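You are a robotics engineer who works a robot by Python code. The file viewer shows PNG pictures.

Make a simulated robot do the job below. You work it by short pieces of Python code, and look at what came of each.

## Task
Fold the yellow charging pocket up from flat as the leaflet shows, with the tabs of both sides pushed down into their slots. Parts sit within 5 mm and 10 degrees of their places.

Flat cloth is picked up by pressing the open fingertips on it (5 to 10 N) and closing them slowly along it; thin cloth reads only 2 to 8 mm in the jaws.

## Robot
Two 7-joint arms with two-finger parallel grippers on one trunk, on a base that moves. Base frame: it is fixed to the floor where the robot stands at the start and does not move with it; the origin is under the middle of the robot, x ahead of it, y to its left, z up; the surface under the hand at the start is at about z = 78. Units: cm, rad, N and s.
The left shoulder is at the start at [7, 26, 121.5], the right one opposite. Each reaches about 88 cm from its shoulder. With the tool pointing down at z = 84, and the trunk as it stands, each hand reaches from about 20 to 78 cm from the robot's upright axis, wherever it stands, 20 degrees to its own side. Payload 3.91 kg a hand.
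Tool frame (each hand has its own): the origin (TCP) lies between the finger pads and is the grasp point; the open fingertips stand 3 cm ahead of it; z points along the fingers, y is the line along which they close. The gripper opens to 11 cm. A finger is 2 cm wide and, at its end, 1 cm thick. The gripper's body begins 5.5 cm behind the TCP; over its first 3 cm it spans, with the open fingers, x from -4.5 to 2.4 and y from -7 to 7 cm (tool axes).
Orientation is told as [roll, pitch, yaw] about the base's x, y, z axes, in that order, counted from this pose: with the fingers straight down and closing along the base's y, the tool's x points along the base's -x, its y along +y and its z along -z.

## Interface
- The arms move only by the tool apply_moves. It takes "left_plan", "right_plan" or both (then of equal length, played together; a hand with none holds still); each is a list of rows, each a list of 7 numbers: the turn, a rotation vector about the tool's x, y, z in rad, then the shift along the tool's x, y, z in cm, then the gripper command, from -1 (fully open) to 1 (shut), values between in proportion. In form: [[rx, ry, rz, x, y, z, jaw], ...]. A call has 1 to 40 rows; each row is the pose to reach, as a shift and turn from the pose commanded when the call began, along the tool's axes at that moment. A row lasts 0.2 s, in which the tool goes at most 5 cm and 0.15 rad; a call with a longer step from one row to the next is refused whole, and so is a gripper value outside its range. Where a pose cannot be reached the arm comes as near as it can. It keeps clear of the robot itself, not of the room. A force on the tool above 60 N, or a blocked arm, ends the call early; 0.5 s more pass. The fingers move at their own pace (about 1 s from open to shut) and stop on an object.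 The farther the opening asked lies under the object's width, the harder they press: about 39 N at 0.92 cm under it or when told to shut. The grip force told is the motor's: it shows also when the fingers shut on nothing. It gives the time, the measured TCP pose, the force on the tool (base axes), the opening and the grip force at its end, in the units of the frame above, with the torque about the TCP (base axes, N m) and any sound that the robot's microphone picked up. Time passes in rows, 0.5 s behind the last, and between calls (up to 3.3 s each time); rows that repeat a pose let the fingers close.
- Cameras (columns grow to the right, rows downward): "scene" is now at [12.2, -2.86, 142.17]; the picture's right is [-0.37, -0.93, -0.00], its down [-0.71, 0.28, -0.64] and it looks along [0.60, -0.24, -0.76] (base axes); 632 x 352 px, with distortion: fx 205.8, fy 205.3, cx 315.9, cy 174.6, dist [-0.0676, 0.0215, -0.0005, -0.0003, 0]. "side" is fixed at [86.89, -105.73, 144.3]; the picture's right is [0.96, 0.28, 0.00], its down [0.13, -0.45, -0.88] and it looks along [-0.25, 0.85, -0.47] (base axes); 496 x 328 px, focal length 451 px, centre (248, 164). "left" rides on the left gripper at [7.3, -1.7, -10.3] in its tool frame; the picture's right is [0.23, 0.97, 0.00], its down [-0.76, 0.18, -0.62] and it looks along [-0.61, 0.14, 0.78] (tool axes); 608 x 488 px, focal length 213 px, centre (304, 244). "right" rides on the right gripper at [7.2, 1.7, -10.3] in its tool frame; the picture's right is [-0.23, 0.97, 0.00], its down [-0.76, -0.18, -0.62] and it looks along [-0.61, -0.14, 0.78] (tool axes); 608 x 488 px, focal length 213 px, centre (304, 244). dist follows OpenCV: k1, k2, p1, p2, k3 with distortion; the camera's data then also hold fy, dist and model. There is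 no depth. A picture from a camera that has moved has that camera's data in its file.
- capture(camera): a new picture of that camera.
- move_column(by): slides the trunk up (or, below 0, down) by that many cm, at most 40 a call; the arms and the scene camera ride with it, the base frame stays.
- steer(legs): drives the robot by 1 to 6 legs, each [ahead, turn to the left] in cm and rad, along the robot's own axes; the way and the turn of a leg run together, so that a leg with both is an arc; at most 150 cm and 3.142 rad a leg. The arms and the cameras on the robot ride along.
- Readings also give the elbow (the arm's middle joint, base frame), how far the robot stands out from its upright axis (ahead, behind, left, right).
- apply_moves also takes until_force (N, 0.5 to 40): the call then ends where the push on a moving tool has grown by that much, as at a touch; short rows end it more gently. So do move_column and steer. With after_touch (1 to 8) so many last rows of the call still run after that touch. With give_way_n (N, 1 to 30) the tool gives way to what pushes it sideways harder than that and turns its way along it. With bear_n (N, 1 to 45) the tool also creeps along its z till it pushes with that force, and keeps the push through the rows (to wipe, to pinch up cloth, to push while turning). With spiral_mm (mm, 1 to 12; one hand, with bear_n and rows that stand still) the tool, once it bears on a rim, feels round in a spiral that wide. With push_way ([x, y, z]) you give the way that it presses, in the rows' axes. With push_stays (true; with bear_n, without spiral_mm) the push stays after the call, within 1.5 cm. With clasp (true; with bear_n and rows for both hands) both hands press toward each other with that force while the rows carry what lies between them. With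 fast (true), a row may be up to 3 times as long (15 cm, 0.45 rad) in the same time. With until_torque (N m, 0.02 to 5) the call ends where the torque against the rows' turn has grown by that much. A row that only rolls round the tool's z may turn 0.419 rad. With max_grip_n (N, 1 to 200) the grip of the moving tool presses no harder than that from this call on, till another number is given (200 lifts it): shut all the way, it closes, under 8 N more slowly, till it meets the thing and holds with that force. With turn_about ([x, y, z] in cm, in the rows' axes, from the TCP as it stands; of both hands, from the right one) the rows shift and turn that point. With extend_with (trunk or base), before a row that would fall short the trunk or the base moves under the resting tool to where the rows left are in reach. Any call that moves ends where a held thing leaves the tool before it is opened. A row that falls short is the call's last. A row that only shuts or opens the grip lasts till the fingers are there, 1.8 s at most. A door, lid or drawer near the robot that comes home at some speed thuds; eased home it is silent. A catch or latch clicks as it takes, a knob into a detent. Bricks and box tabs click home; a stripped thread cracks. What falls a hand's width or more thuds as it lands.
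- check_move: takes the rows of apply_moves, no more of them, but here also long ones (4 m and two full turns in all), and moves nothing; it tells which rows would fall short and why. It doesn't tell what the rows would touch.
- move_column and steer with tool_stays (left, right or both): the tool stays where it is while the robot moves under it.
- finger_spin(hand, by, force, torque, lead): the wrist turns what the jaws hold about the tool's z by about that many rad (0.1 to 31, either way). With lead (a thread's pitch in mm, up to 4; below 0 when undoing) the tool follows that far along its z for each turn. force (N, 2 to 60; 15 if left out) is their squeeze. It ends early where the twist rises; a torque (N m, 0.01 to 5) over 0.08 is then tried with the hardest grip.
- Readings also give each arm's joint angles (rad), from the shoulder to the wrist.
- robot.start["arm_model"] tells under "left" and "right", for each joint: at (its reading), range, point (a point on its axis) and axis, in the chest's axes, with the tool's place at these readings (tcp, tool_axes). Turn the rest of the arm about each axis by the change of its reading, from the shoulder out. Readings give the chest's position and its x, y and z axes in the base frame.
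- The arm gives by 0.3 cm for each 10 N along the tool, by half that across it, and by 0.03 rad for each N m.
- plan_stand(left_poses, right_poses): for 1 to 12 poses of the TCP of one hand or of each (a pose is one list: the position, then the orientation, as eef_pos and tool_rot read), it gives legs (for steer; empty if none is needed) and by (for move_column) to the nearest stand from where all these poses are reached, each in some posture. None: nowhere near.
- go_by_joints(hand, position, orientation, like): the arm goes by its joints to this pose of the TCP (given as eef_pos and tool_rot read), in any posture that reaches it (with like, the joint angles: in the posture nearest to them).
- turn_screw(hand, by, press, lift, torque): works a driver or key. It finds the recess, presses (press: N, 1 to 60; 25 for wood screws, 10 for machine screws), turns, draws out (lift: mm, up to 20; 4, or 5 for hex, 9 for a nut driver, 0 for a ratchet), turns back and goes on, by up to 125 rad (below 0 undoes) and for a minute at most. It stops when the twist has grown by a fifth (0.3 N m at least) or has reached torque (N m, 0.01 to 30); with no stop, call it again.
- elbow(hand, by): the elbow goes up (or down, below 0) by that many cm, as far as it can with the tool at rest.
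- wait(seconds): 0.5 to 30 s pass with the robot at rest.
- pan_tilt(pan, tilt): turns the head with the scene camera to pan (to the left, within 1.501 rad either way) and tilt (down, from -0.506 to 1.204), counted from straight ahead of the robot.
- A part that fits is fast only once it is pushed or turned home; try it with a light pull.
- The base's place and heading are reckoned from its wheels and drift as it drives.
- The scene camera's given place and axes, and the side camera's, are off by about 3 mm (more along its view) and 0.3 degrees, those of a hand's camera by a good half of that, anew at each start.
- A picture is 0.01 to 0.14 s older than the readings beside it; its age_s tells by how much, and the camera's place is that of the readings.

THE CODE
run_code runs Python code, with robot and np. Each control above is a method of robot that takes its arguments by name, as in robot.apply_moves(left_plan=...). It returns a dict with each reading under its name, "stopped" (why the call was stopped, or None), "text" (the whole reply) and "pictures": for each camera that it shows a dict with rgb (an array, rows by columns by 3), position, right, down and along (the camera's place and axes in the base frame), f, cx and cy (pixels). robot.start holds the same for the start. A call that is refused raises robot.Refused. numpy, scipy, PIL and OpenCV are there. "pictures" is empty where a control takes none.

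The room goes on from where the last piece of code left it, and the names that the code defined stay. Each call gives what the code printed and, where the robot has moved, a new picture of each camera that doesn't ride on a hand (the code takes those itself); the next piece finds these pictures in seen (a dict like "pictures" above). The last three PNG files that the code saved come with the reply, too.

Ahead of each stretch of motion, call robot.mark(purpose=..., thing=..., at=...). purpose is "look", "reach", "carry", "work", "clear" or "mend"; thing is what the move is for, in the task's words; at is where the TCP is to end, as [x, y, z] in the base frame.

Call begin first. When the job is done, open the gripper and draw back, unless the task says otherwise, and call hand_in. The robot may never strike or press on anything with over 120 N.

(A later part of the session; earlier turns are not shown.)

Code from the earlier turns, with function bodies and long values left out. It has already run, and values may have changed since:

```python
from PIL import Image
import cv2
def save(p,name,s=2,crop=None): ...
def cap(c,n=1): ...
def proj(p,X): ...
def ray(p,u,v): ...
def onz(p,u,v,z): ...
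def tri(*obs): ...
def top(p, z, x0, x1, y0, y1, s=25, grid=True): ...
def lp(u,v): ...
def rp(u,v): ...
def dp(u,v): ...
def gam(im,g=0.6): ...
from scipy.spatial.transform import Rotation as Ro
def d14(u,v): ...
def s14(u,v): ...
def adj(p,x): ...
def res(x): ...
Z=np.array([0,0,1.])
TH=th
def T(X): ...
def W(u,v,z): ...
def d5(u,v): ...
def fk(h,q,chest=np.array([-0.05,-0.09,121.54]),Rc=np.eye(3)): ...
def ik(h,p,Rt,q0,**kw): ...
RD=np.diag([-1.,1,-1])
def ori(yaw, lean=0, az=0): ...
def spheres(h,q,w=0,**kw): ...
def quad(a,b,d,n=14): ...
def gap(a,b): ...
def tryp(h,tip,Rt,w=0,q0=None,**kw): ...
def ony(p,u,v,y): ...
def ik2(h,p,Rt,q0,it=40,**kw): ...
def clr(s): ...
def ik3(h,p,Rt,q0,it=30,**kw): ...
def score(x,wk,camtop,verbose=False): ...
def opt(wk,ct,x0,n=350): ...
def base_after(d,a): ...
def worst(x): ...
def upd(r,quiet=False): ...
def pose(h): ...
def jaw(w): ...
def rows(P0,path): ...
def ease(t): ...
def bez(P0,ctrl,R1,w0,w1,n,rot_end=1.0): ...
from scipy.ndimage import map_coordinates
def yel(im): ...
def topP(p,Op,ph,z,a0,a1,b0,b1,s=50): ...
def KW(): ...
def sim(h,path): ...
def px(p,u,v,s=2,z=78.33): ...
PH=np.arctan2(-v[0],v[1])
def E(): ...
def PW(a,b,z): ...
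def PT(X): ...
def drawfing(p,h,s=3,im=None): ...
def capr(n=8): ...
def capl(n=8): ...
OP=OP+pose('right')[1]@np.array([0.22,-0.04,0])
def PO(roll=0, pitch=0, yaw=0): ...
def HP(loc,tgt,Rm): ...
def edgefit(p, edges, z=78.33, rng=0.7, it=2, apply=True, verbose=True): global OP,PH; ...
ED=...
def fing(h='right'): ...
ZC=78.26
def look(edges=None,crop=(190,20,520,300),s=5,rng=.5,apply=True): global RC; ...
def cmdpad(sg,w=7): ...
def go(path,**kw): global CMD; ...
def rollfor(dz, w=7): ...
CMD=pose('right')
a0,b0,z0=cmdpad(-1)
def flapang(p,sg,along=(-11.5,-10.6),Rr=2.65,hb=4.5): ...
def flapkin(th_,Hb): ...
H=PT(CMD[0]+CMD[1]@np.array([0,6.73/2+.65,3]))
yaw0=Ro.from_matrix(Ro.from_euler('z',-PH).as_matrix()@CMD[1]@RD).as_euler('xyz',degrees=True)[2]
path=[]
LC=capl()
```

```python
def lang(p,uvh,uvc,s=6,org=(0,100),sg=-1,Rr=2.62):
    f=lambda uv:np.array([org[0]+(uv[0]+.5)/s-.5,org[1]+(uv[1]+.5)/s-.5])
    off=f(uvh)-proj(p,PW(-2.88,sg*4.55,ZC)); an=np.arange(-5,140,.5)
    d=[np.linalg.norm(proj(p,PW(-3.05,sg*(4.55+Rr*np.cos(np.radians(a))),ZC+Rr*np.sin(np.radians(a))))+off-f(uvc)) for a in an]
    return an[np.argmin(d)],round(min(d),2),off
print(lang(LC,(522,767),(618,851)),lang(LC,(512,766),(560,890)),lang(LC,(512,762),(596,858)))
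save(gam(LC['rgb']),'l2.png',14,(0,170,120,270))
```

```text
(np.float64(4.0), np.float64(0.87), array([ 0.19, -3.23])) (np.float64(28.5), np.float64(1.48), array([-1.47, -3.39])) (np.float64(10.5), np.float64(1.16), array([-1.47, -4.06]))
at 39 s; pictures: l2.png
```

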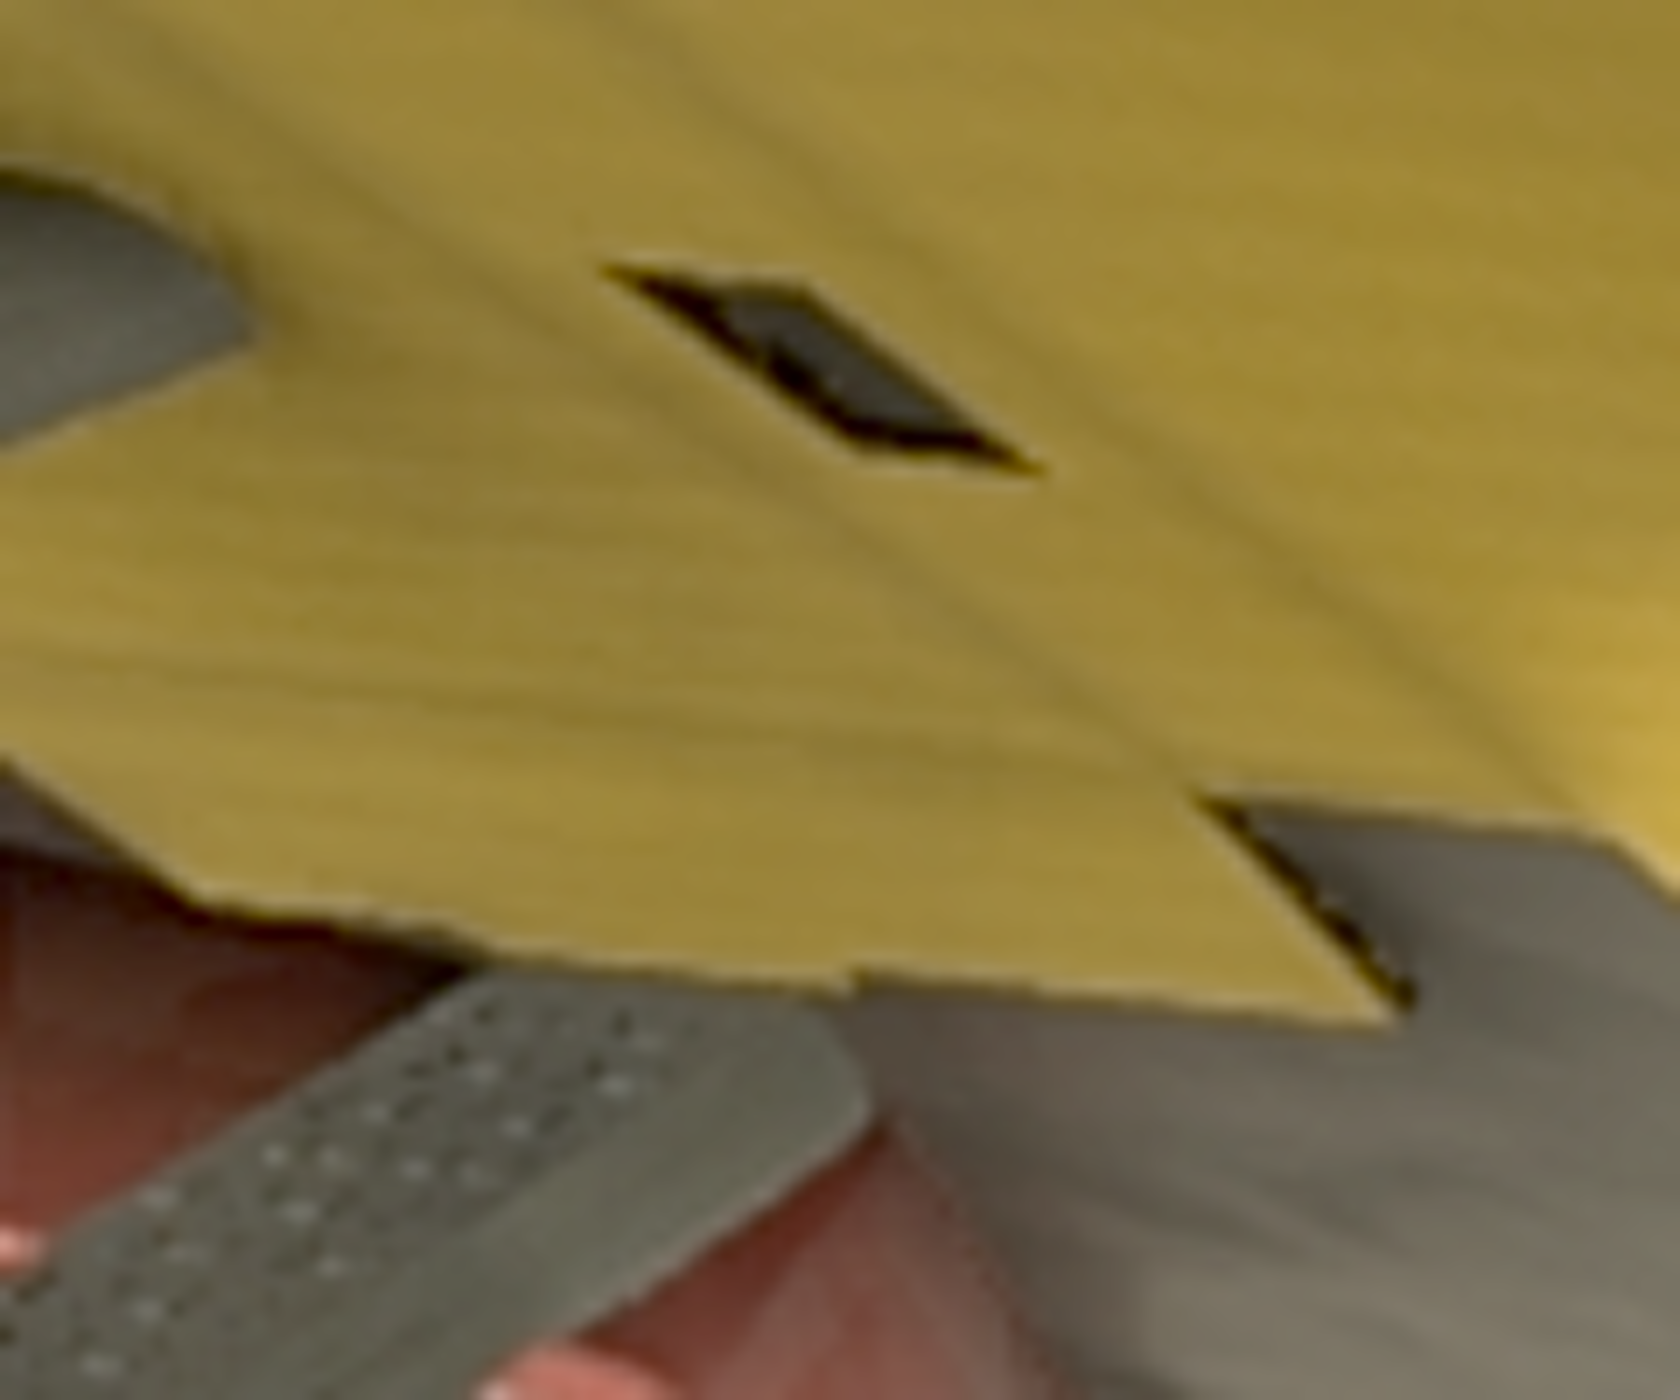

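```python
PH=TH+np.radians(32.3)
P1=pose('right'); print(PT(CMD[0]),PT(P1[0]))
path=[]
for b,z,ro,wg in[(.55,78.35,19.5,4.5),(.4,78.6,16,5.3),(.4,78.7,11,6.3),(.35,78.6,5,7),(.3,78.45,0,7),(.35,78.34,-2.3,7),(.55,78.32,-2.3,7),(.7,78.28,-2.1,7)]:
    Rt=PO(ro); path.append((HP([0,wg/2+.65,3],(-5.1,b,z),Rt),Rt,7 if wg>4.6 else 4.55))
robot.mark(purpose='mend',thing='edge of the right side flap',at=list(map(float,path[-1][0])))
go(path); look(['end','bR','bL','kR','kL','fL','tL'])
```

```text
[-5.04 -0.97 81.74] [-5.06 -1.09 82.1 ]
t 41.0 stopped None {'left_still pressing with': 20} LF [-2.8, 2.6, 21.1] [0.06, 0.07, -0.18] w 6.94 0.1
pocket [5.6  0.49] 31.87 res [ 0.   -0.01 -0.04  0.03  0.03  0.02  0.  ]
 pads R [-5.04 -7.16 78.04] L [-5.11 -0.22 78.29] roll,pitch,yaw [-2.06  0.06  0.54] F [ 0.19 -3.04  3.3 ] M [0.01 0.01 0.01]
at 41 s; pictures: scene, side, r.png
```

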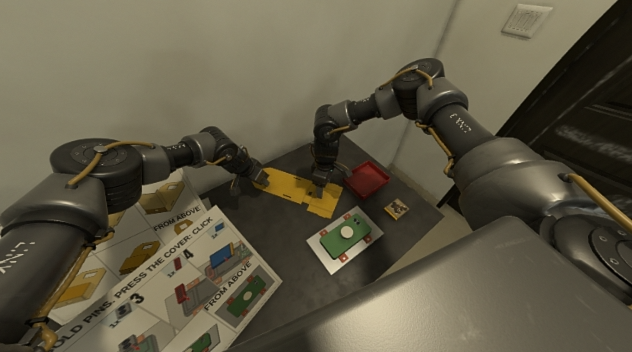

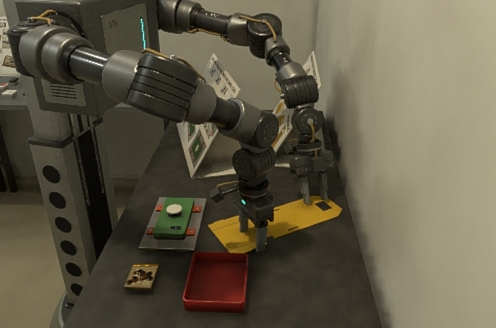

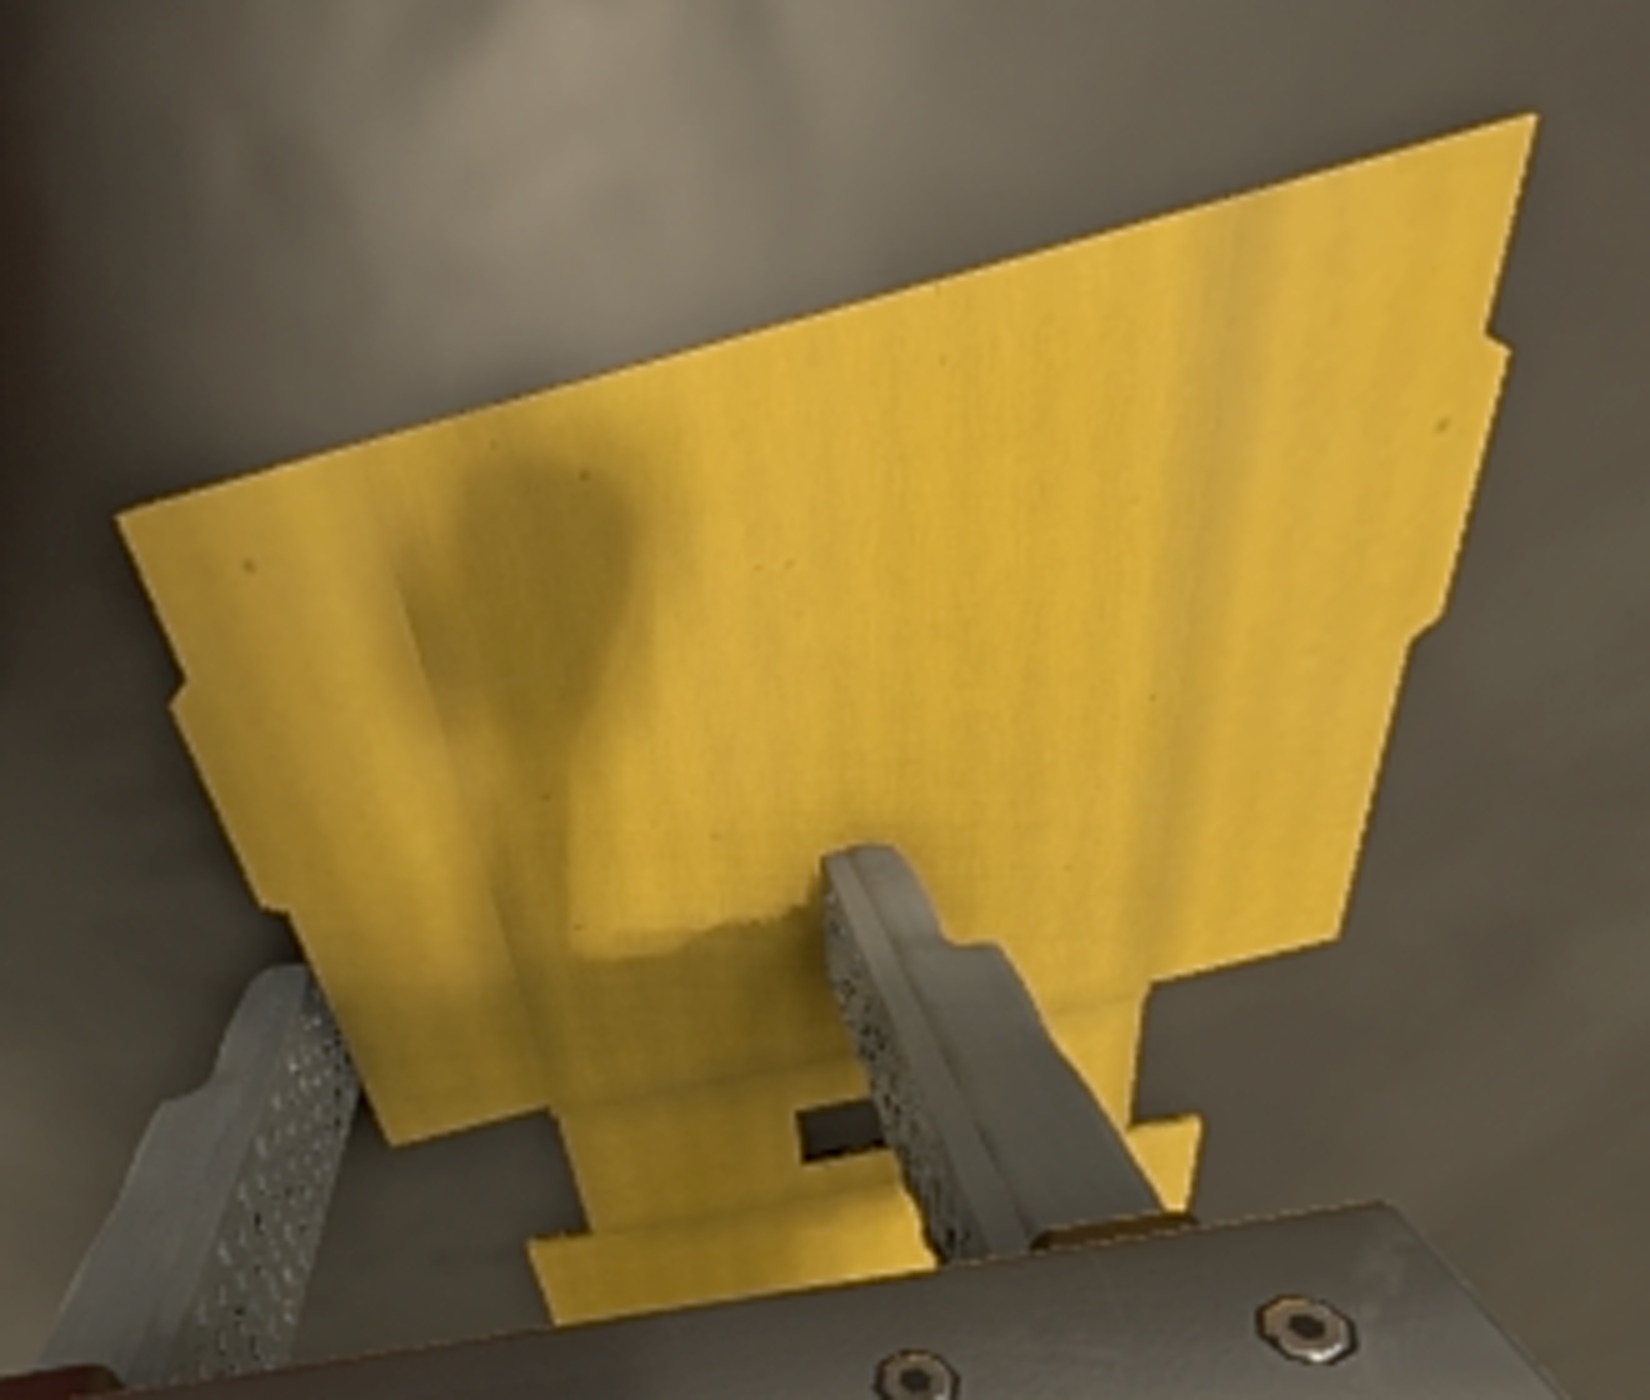

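```python
def cyaw(): return Ro.from_matrix(Ro.from_euler('z',-PH).as_matrix()@CMD[1]@RD).as_euler('xyz',degrees=True)[2]
def flapkin(th_,Hb,up=0.3,romax=20.5):
    Eb=4.5+2.6*np.cos(np.radians(th_))+Hb; Ez=2.6*np.sin(np.radians(th_))-.07
    ro=min(np.degrees(np.arctan2(Ez,Eb)-np.arcsin(up/np.hypot(Eb,Ez))),romax); return ro,Eb*np.cos(np.radians(ro))+Ez*np.sin(np.radians(ro))-.73
H=PT(CMD[0]+CMD[1]@np.array([0,3.47+.65,3])); yaw0=cyaw(); print(H,yaw0)
path=[]
for db,dz,ro,wc in[(.02,-.2,-1.7,7),(.04,-.42,-1.3,7),(.05,-.58,-1,5.6),(.06,-.6,-.9,5.6),(.07,-.62,-.7,5.6)]:
    Rt=PO(ro,0,yaw0); path.append((HP([0,4.12,3],(H[0],H[1]+db,H[2]+dz),Rt),Rt,wc))
for th_ in(9,13,19,26,33,40,46,51,55):
    ro,w=flapkin(th_,.5); Rt=PO(ro,0,yaw0); path.append((HP([0,w/2+.65,3],(H[0],H[1]+.05,H[2]-.62),Rt),Rt,5.6)); print(round(ro,1),round(w,2),end='; ')
robot.mark(purpose='work',thing='fold the right side flap up',at=list(map(float,path[-1][0])))
go(path,max_grip_n=10); look(['end','bR','bL','kR','fL','tL'],crop=(190,20,590,300),s=4,apply=False); LC=capl(); save(gam(LC['rgb']),'l2.png',6,(0,100,200,300))
```

```text
[-5.17  0.53 78.28] 0.4309356466891178
0.3 6.84; 1.6 6.81; 3.7 6.76; 6.0 6.68; 8.3 6.57; 10.5 6.44; 12.4 6.3; 13.9 6.18; 15.1 6.07; t 44.1 stopped None {'left_still pressing with': 20} LF [-0.2, 1.4, 19.0] [0.02, 0.01, -0.19] w 5.96 7.0
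pocket [5.7  0.37] 31.52 res [ 0.   -0.    0.01  0.04  0.03 -0.  ]
 pads R [-5.03 -5.88 79.99] L [-5.07 -0.12 78.45] roll,pitch,yaw [14.95  0.06  0.43] F [-1.37 -3.17 17.5 ] M [0.01 0.08 0.08]
at 44 s; pictures: scene, side, r.png, l2.png
```

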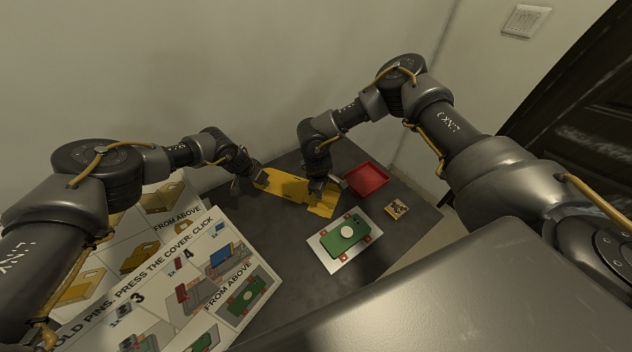

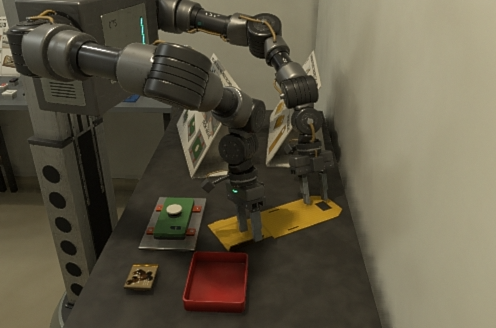

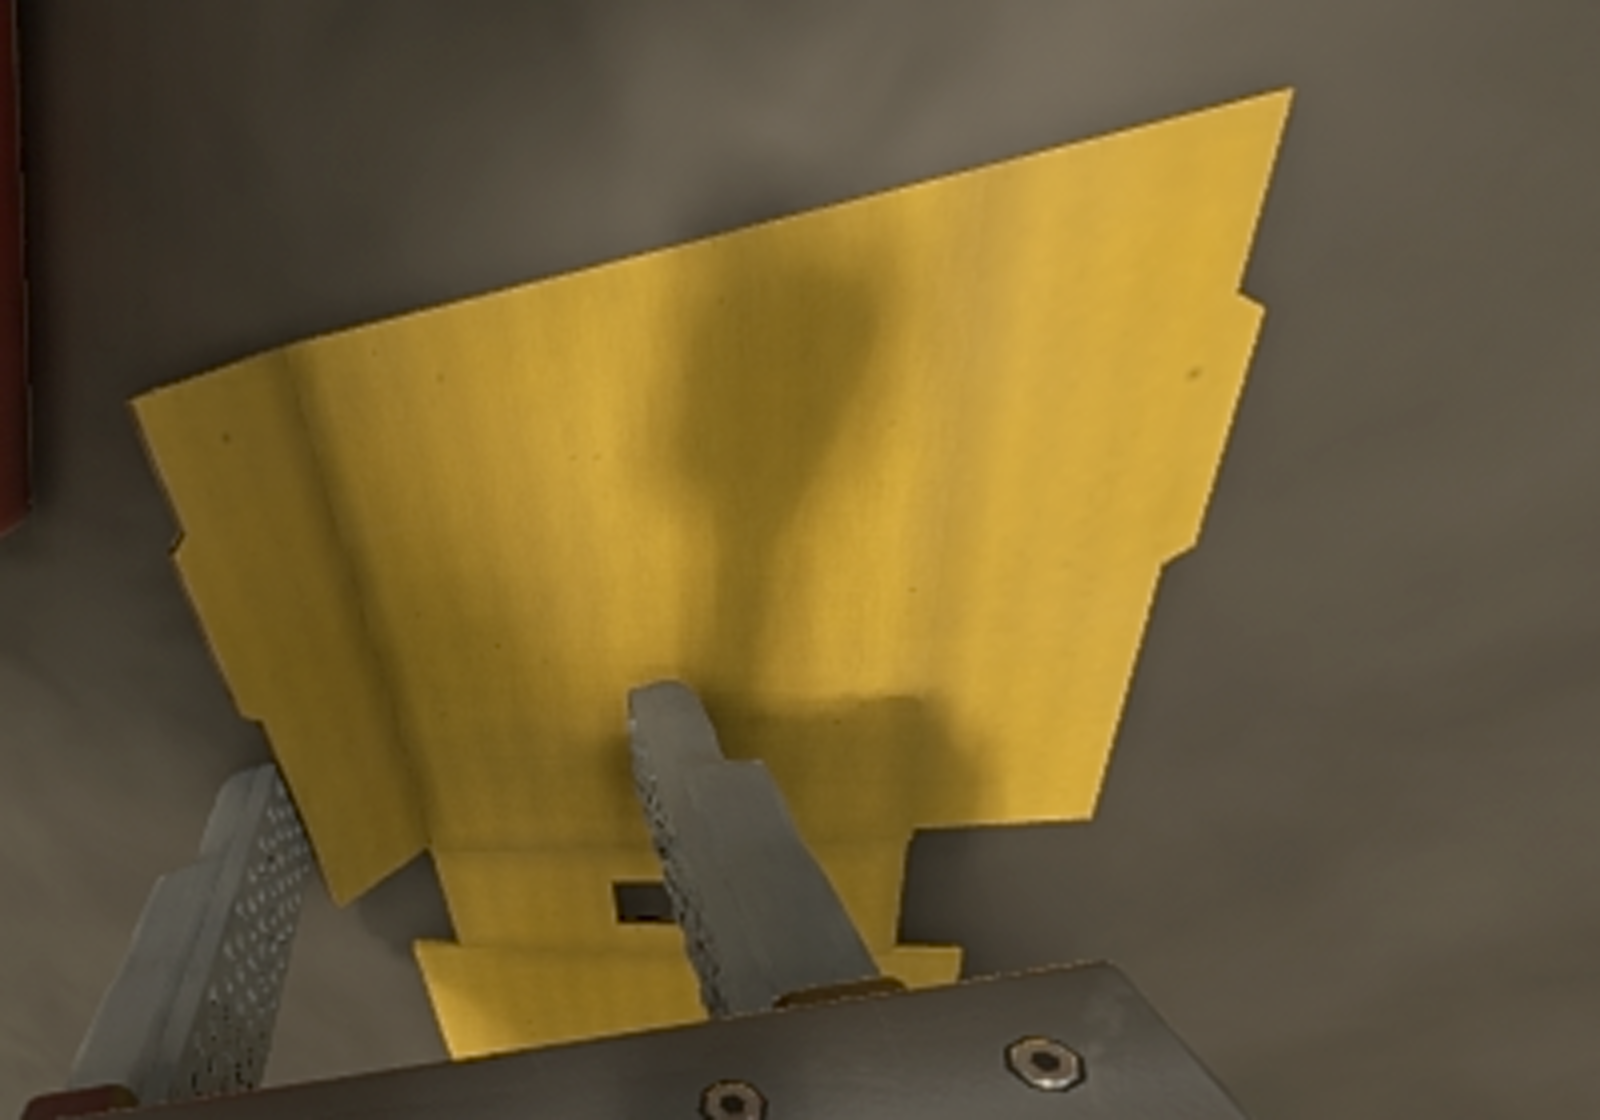

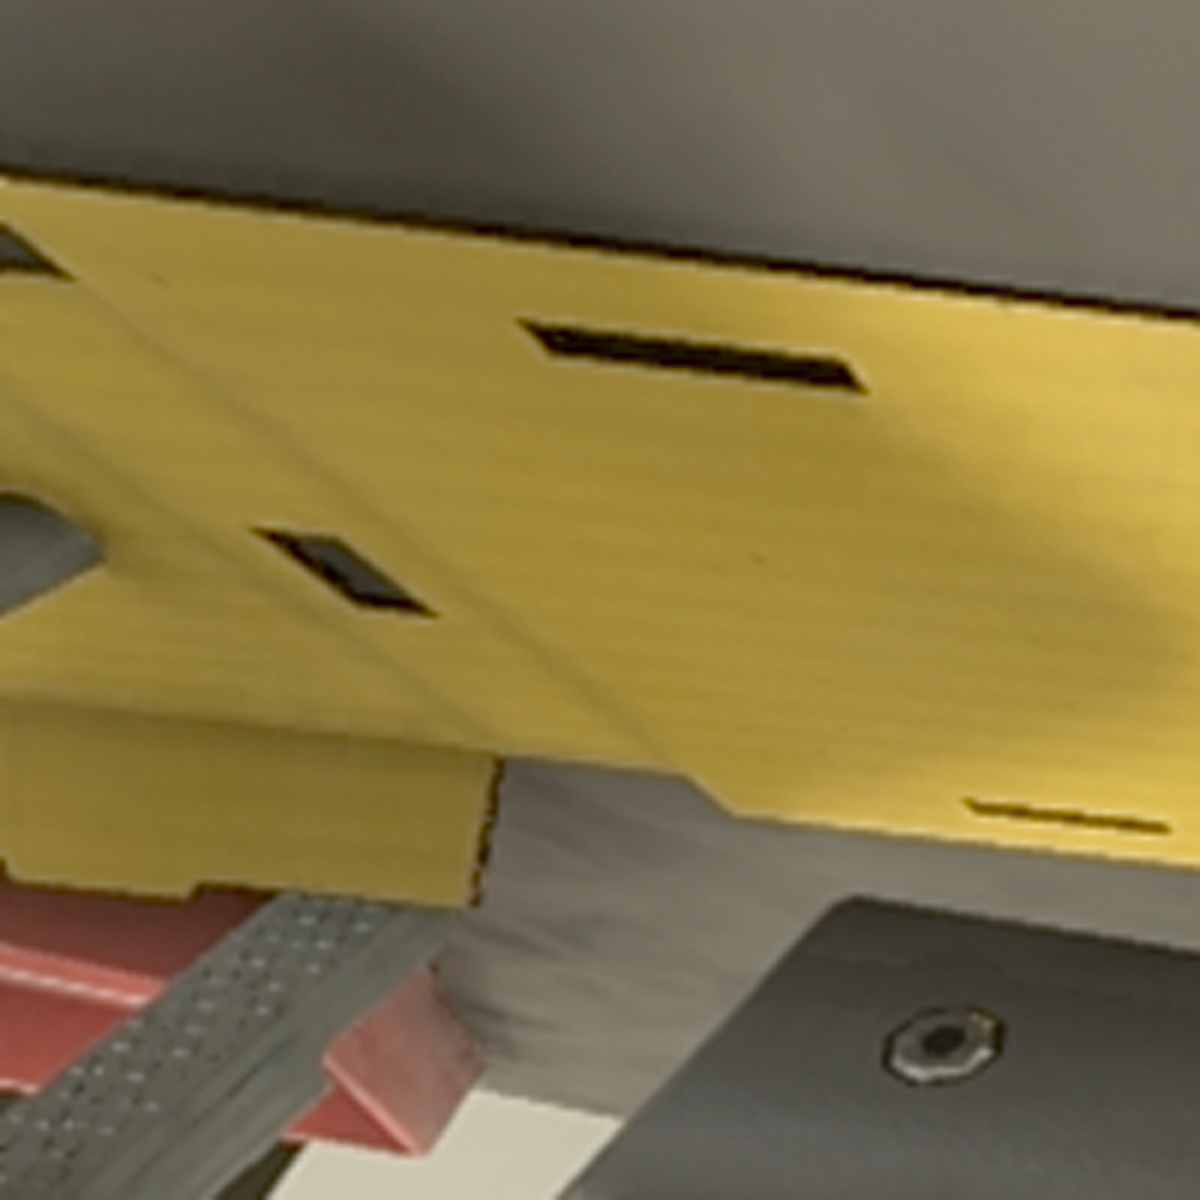

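```python
print(lang(LC,(492,754),(464,908)))
H=PT(CMD[0]+CMD[1]@np.array([0,5.96/2+.65,3])); print(H)
path=[]
for ro,w,wc in[(15.8,5.93,5.25),(16.8,5.8,5.25),(17.6,5.62,4.9),(18,5.42,4.9),(18,5.15,4.5),(18,4.9,4.5),(18,4.65,4.0),(18,4.4,4.0),(18,4.2,4.0),(18,4.1,4.0)]:
    Rt=PO(ro,0,yaw0); path.append((HP([0,w/2+.65,3],(H[0],H[1],H[2]+.05),Rt),Rt,wc))
robot.mark(purpose='work',thing='fold the right side flap up',at=list(map(float,path[-1][0])))
go(path); look(['end','bL','kR','fL','tL'],crop=(190,20,590,300),s=4,apply=False); LC=capl(); save(gam(LC['rgb']),'l2.png',6,(0,100,200,300))
```

```text
(np.float64(59.5), np.float64(0.98), array([-2.55, -2.85]))
[-5.17  0.53 77.67]
t 46.3 stopped None {'left_still pressing with': 20} LF [-0.5, 2.7, 19.7] [0.02, 0.03, -0.19] w 3.98 0.0
pocket [5.55 0.49] 32.12 res [-0.   -0.02  0.    0.01 -0.  ]
 pads R [-5.02 -3.87 79.67] L [-5.05 -0.08 78.46] roll,pitch,yaw [17.76  0.11  0.54] F [-3.   -4.08 16.8 ] M [0.11 0.11 0.11]
at 46 s; pictures: scene, side, r.png, l2.png
```

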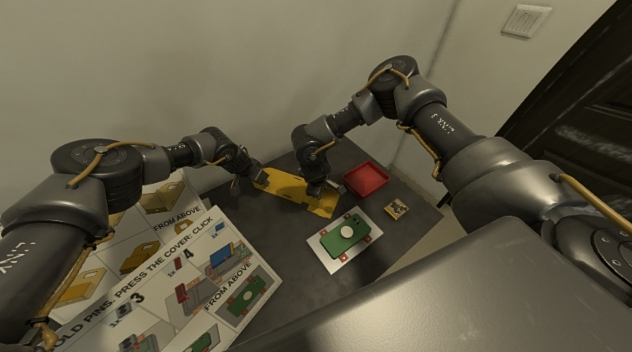

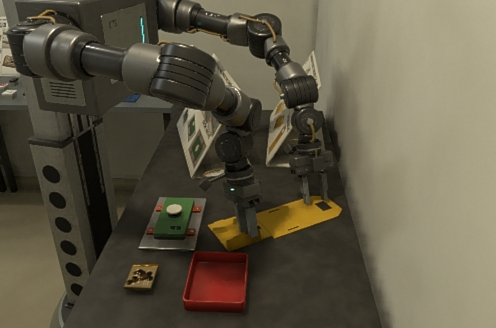

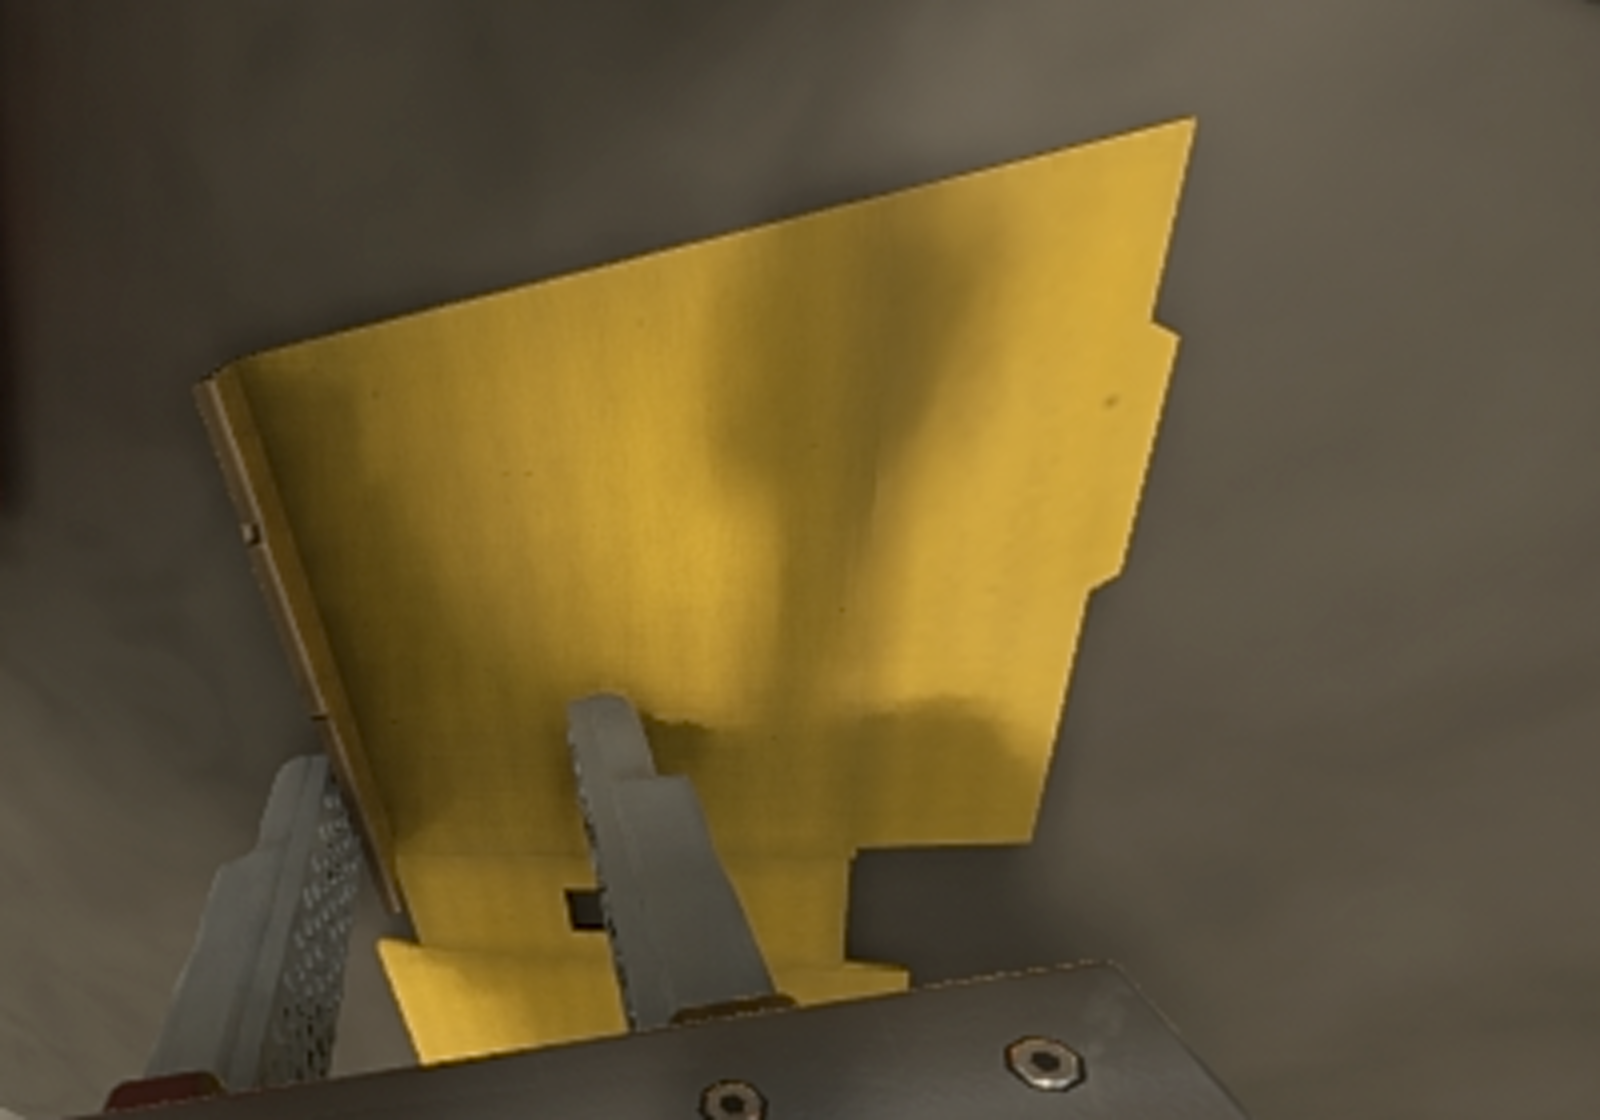

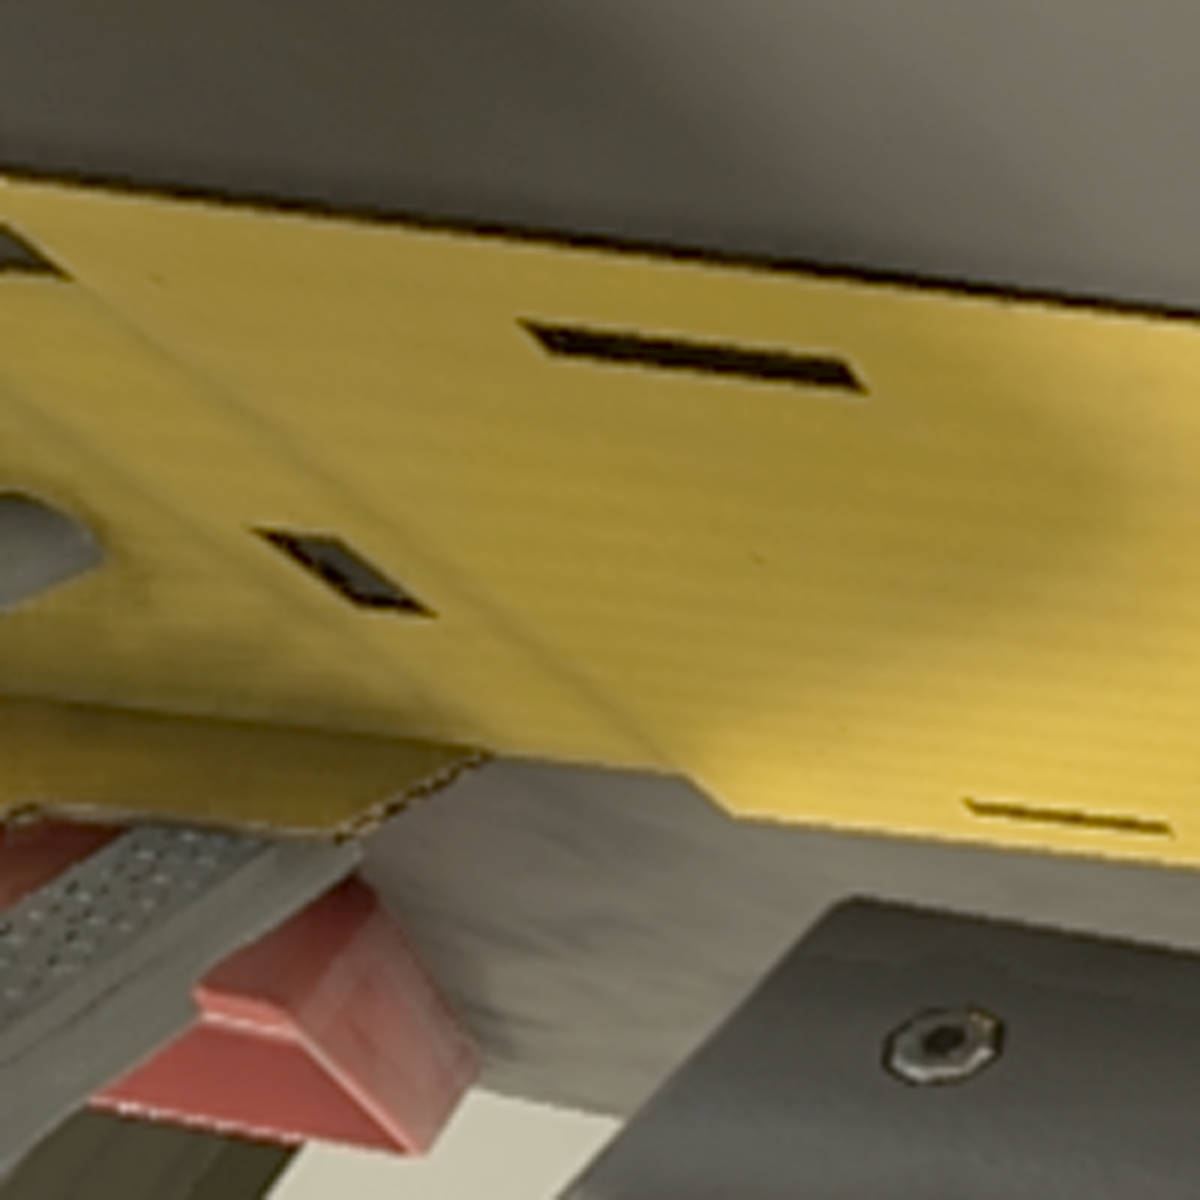

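```python
print(lang(LC,(482,752),(322,832)))
path=[]
for b,z,ro,wg,wc in[(.5,78.1,17.6,4,4),(.45,78.45,16.5,4,4),(.3,78.8,14,4.4,5.5),(.2,79.1,10.5,5,5.5),(.2,79.5,7,5.5,5.5),(.2,79.8,4,5.5,5.5)]:
    Rt=PO(ro,0,yaw0); path.append((HP([0,wg/2+.65,3],(-5.15,b,z),Rt),Rt,wc))
robot.mark(purpose='clear',thing='right side flap',at=list(map(float,path[-1][0])))
go(path); look(['end','bL','kR','fL','tL'],crop=(190,20,590,300),s=4); LC=capl(); save(gam(LC['rgb']),'l2.png',6,(0,100,200,300))
```

```text
(np.float64(115.5), np.float64(2.74), array([-3.92, -3.18]))
t 47.9 stopped None {'left_still pressing with': 20} LF [-1.7, 2.5, 21.7] [0.06, 0.04, -0.16] w 5.51 0.4
pocket [5.46 0.54] 31.11 res [-0.   -0.01  0.03  0.03 -0.  ]
 pads R [-4.94 -6.03 80.24] L [-5.06 -0.54 79.87] roll,pitch,yaw [3.84 0.11 1.24] F [ 0.28 -0.14 -0.2 ] M [ 0.01 -0.01  0.02]
at 48 s; pictures: scene, side, r.png, l2.png
```

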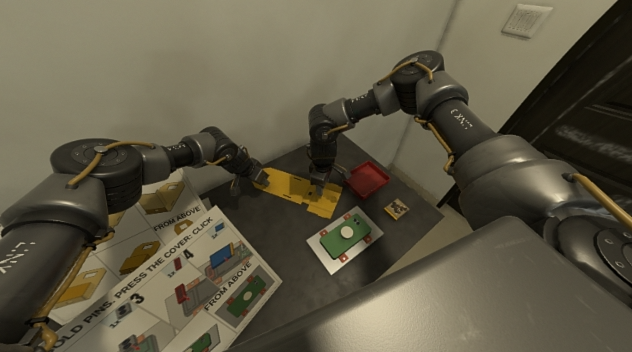

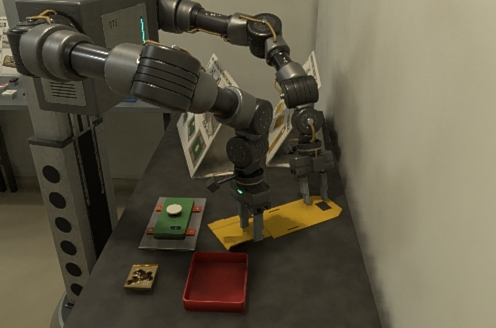

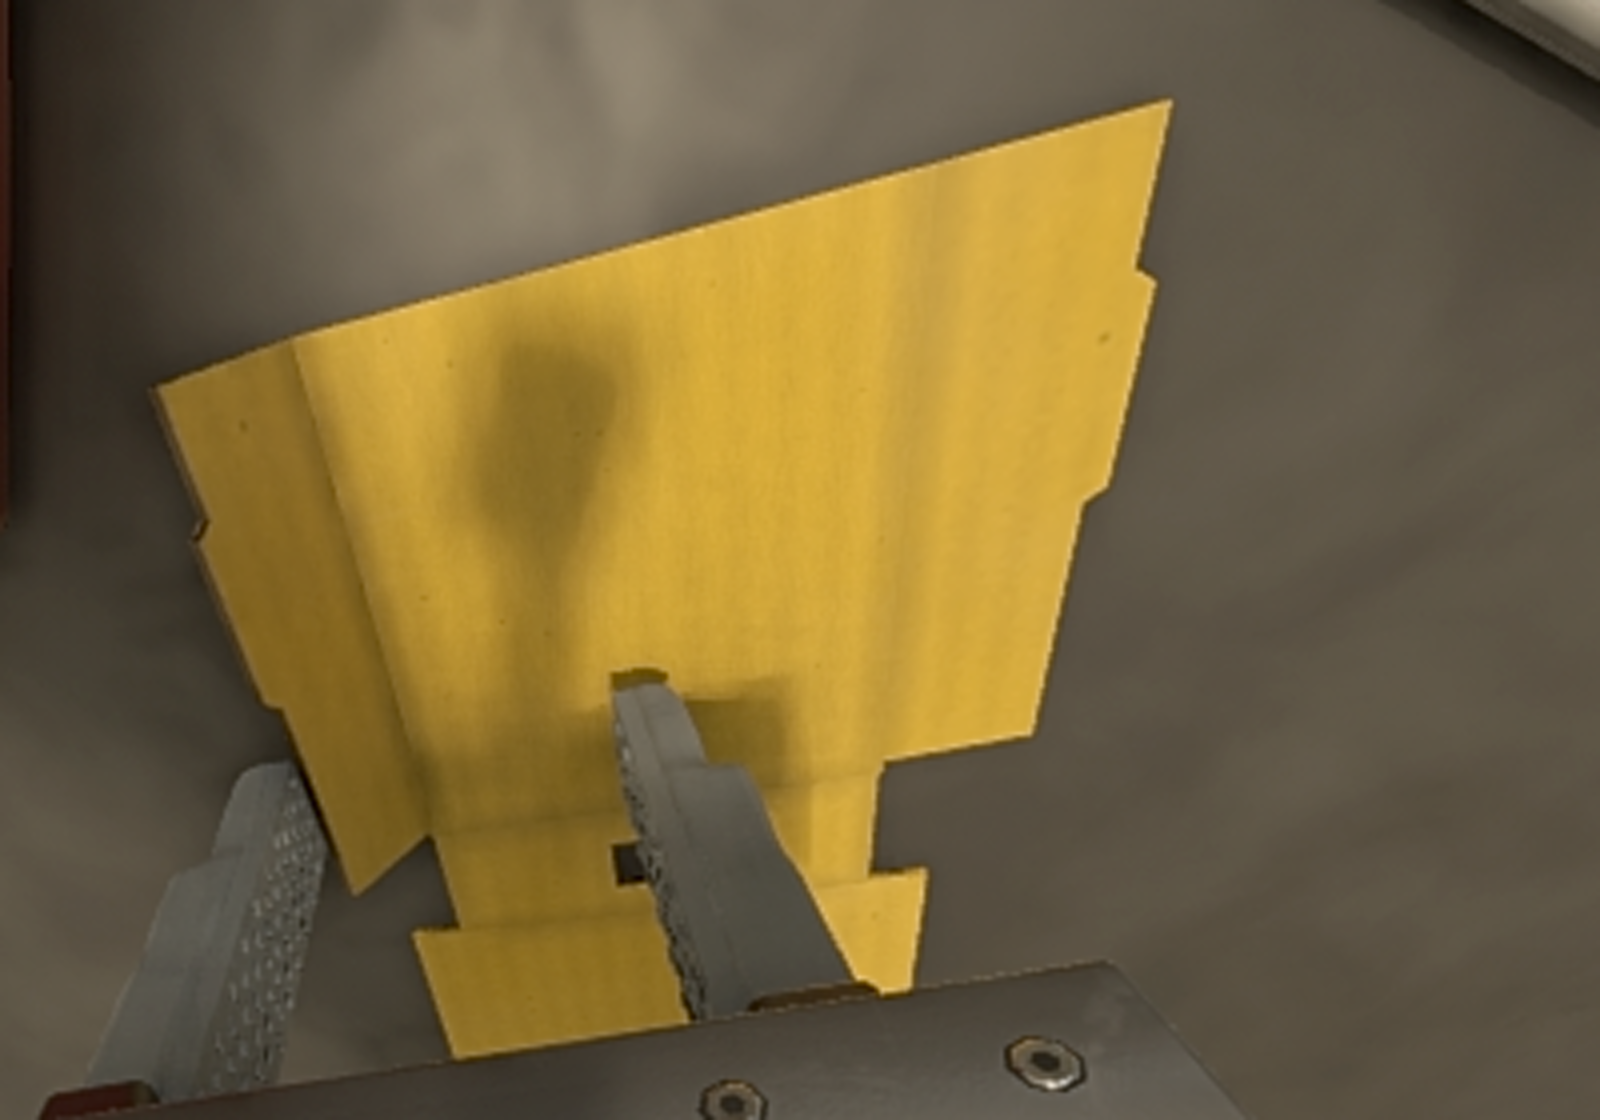

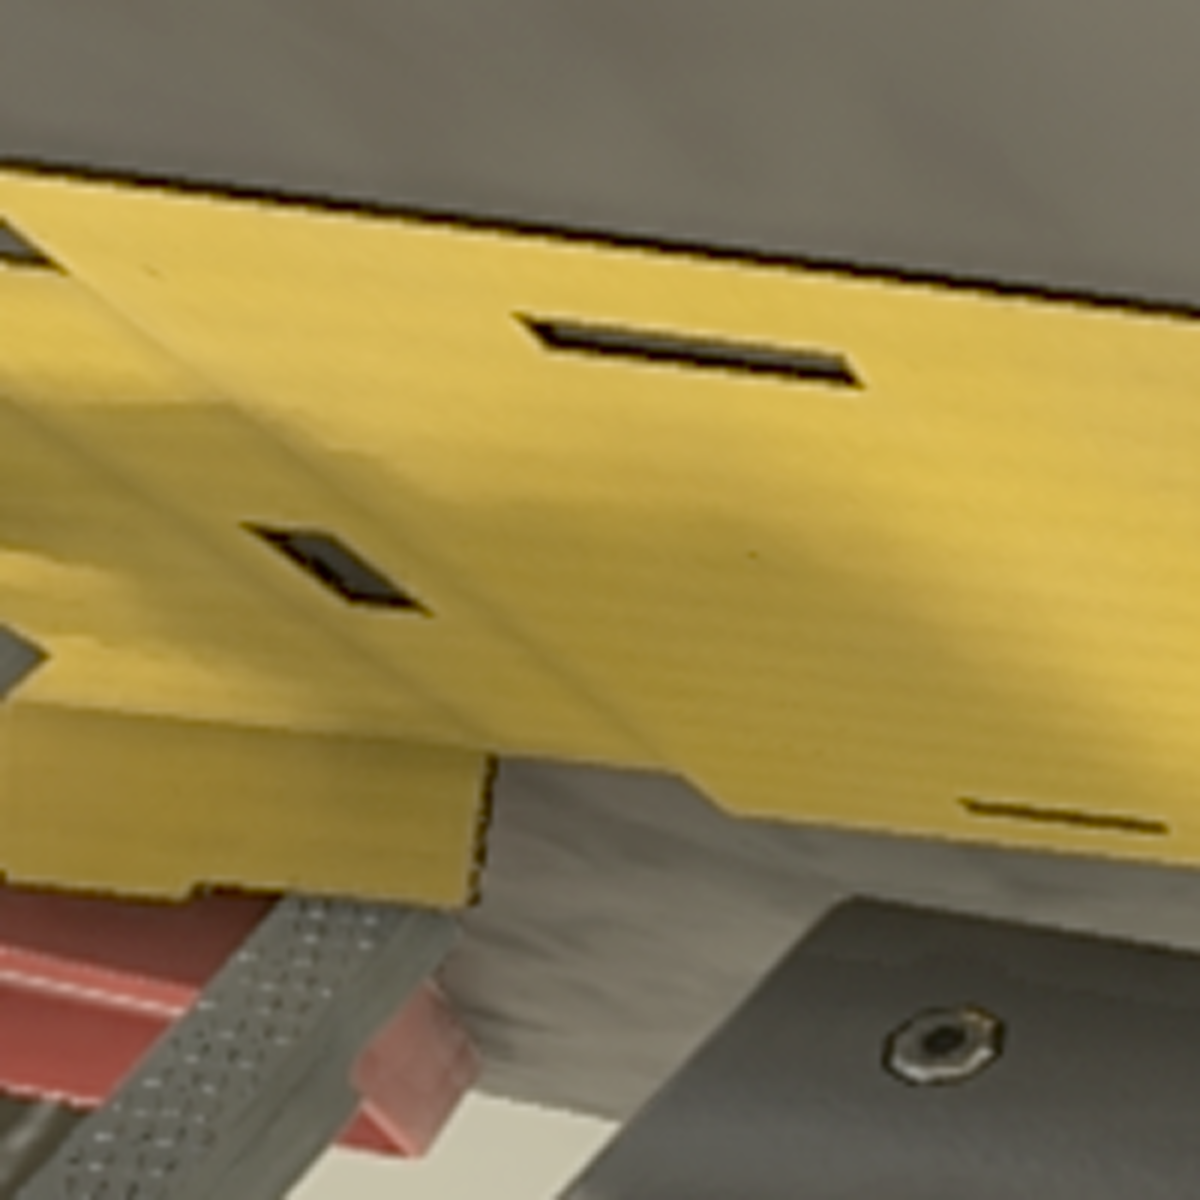

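```python
def rang(p,sg,rng=(5,175),along=(-11.4,-10.7,-6.9,-6.5,-3.5),ver=True):
    # angle of a side flap from the yellow outline of its inner face, front panel flat on the table
    Y=cv2.GaussianBlur(yel(p['rgb']),(0,0),.7); an=np.arange(*rng,.25); out=[]
    for a in along:
        t=np.radians(an); X=np.array([PW(a,sg*(4.53+2.62*np.cos(x)-.1*np.sin(x)),ZC-.1+2.62*np.sin(x)+.1*np.cos(x)) for x in t]); uv=proj(p,X)
        g=np.gradient(map_coordinates(Y,[uv[:,1],uv[:,0]],order=3,prefilter=False))/np.linalg.norm(np.gradient(uv,axis=0),axis=1); out.append(an[g.argmax()])
    return out
def model(a1,a2,sR,sL,face=0.1,hb=4.53,L1=2.75):
    # polylines in the pocket frame; face=+0.1 inner face, -0.1 outer face
    a1,a2,sR,sL=np.radians([a1,a2,sR,sL]); z=ZC-.1; Yv=np.array([0,1.,0])
    d1=np.array([-np.cos(a1),0,np.sin(a1)]);n1=np.array([np.sin(a1),0,np.cos(a1)]);a=a1+a2
    d2=np.array([-np.cos(a),0,np.sin(a)]);n2=np.array([np.sin(a),0,np.cos(a)])
    F1=np.array([0.0,0,z]);F2=F1+L1*d1; out={}
    out['bottom']=np.array([F1+n1*face+Yv*4.5,F2+n1*face+Yv*4.5,F2+n1*face-Yv*4.5,F1+n1*face-Yv*4.5])
    out['front']=np.array([F2+n2*face+s*d2+Yv*b for s,b in[(0,hb),(9.05,hb),(9.05,-hb),(0,-hb)]])
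    for nm,sg,s_ in(('R',-1,sR),('L',1,sL)):
        e=sg*Yv*np.cos(s_)+n2*np.sin(s_); n3=-sg*Yv*np.sin(s_)+n2*np.cos(s_)
        out[nm]=np.array([F2+sg*hb*Yv+s*d2+r_*e+n3*face for s,r_ in[(.13,0),(.3,2.62),(4.43,2.62),(4.65,2.92),(7.28,2.92),(7.5,2.62),(9.05,2.62),(9.05,0)]])
    out['back']=np.array([[12,5.66,ZC],[0,5.66,ZC],[0,-5.66,ZC],[12,-5.66,ZC]])
    for sg in(-1,1): out['slot%d'%sg]=np.array([[a_,sg*b,ZC] for a_,b in[(4.62,4.29),(7.87,4.29),(7.87,4.71),(4.62,4.71),(4.62,4.29)]])
    return out
def PWs(X): e1,e2=E(); X=np.asarray(X); return np.array([OP[0],OP[1],0])+X[...,:1]*e1+X[...,1:2]*e2+X[...,2:]*Z
def overlay(p,m,name,s=4,crop=None,g=.7):
    crop=crop or (0,0,p['rgb'].shape[1],p['rgb'].shape[0])
    im=cv2.resize(gam(p['rgb'],g)[crop[1]:crop[3],crop[0]:crop[2]],None,fx=s,fy=s,interpolation=cv2.INTER_CUBIC)
    for k,X in m.items():
        uv=(proj(p,PWs(X))-crop[:2]+.5)*s-.5; cv2.polylines(im,[(uv*16).round().astype(np.int32)],False,(0,255,255),1,cv2.LINE_AA,4)
    Image.fromarray(im).save(name)
def fitang(p,uvs,nm,s=4,org=(190,20)):
    an=np.arange(-5,180,.5); uv=(np.array(list(uvs.values()))+.5)/s-.5+org
    d=[np.linalg.norm(proj(p,PWs(model(0,0,a,a)[nm][list(uvs)]))-uv,axis=1).mean() for a in an]; return an[np.argmin(d)],round(min(d),2)
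print(fitang(RC,{1:(357,896),6:(158,386)},'R'))
path=[]
for b,z,ro,wg,wc in[(.1,79.7,4,5.8,7),(.1,79.4,4.5,6.6,7),(.2,79.0,5,7,7),(.3,78.6,5.5,7,7),(.35,78.42,5.5,7,7)]:
    Rt=PO(ro,0,.4); path.append((HP([0,wg/2+.65,3],(-5.15,b,z),Rt),Rt,wc))
robot.mark(purpose='reach',thing='right side flap, to crease it further',at=list(map(float,path[-1][0])))
go(path); look(['end','bL','kR','fL','tL'],crop=(190,20,590,300),s=4); LC=capl(); save(gam(LC['rgb']),'l2.png',6,(0,100,200,300))
```

```text
(np.float64(57.5), np.float64(2.9))
t 49.1 stopped None {'left_still pressing with': 20} LF [-2.9, 1.7, 21.0] [0.06, 0.07, -0.14] w 7.02 0.1
pocket [5.63 0.57] 31.76 res [-0.01 -0.02  0.01  0.02  0.  ]
 pads R [-5.39 -7.23 78.98] L [-5.38 -0.24 78.32] roll,pitch,yaw [ 5.39  0.06 -0.15] F [-0.42  0.57  0.2 ] M [ 0.02 -0.02  0.01]
at 49 s; pictures: scene, side, r.png, l2.png
```

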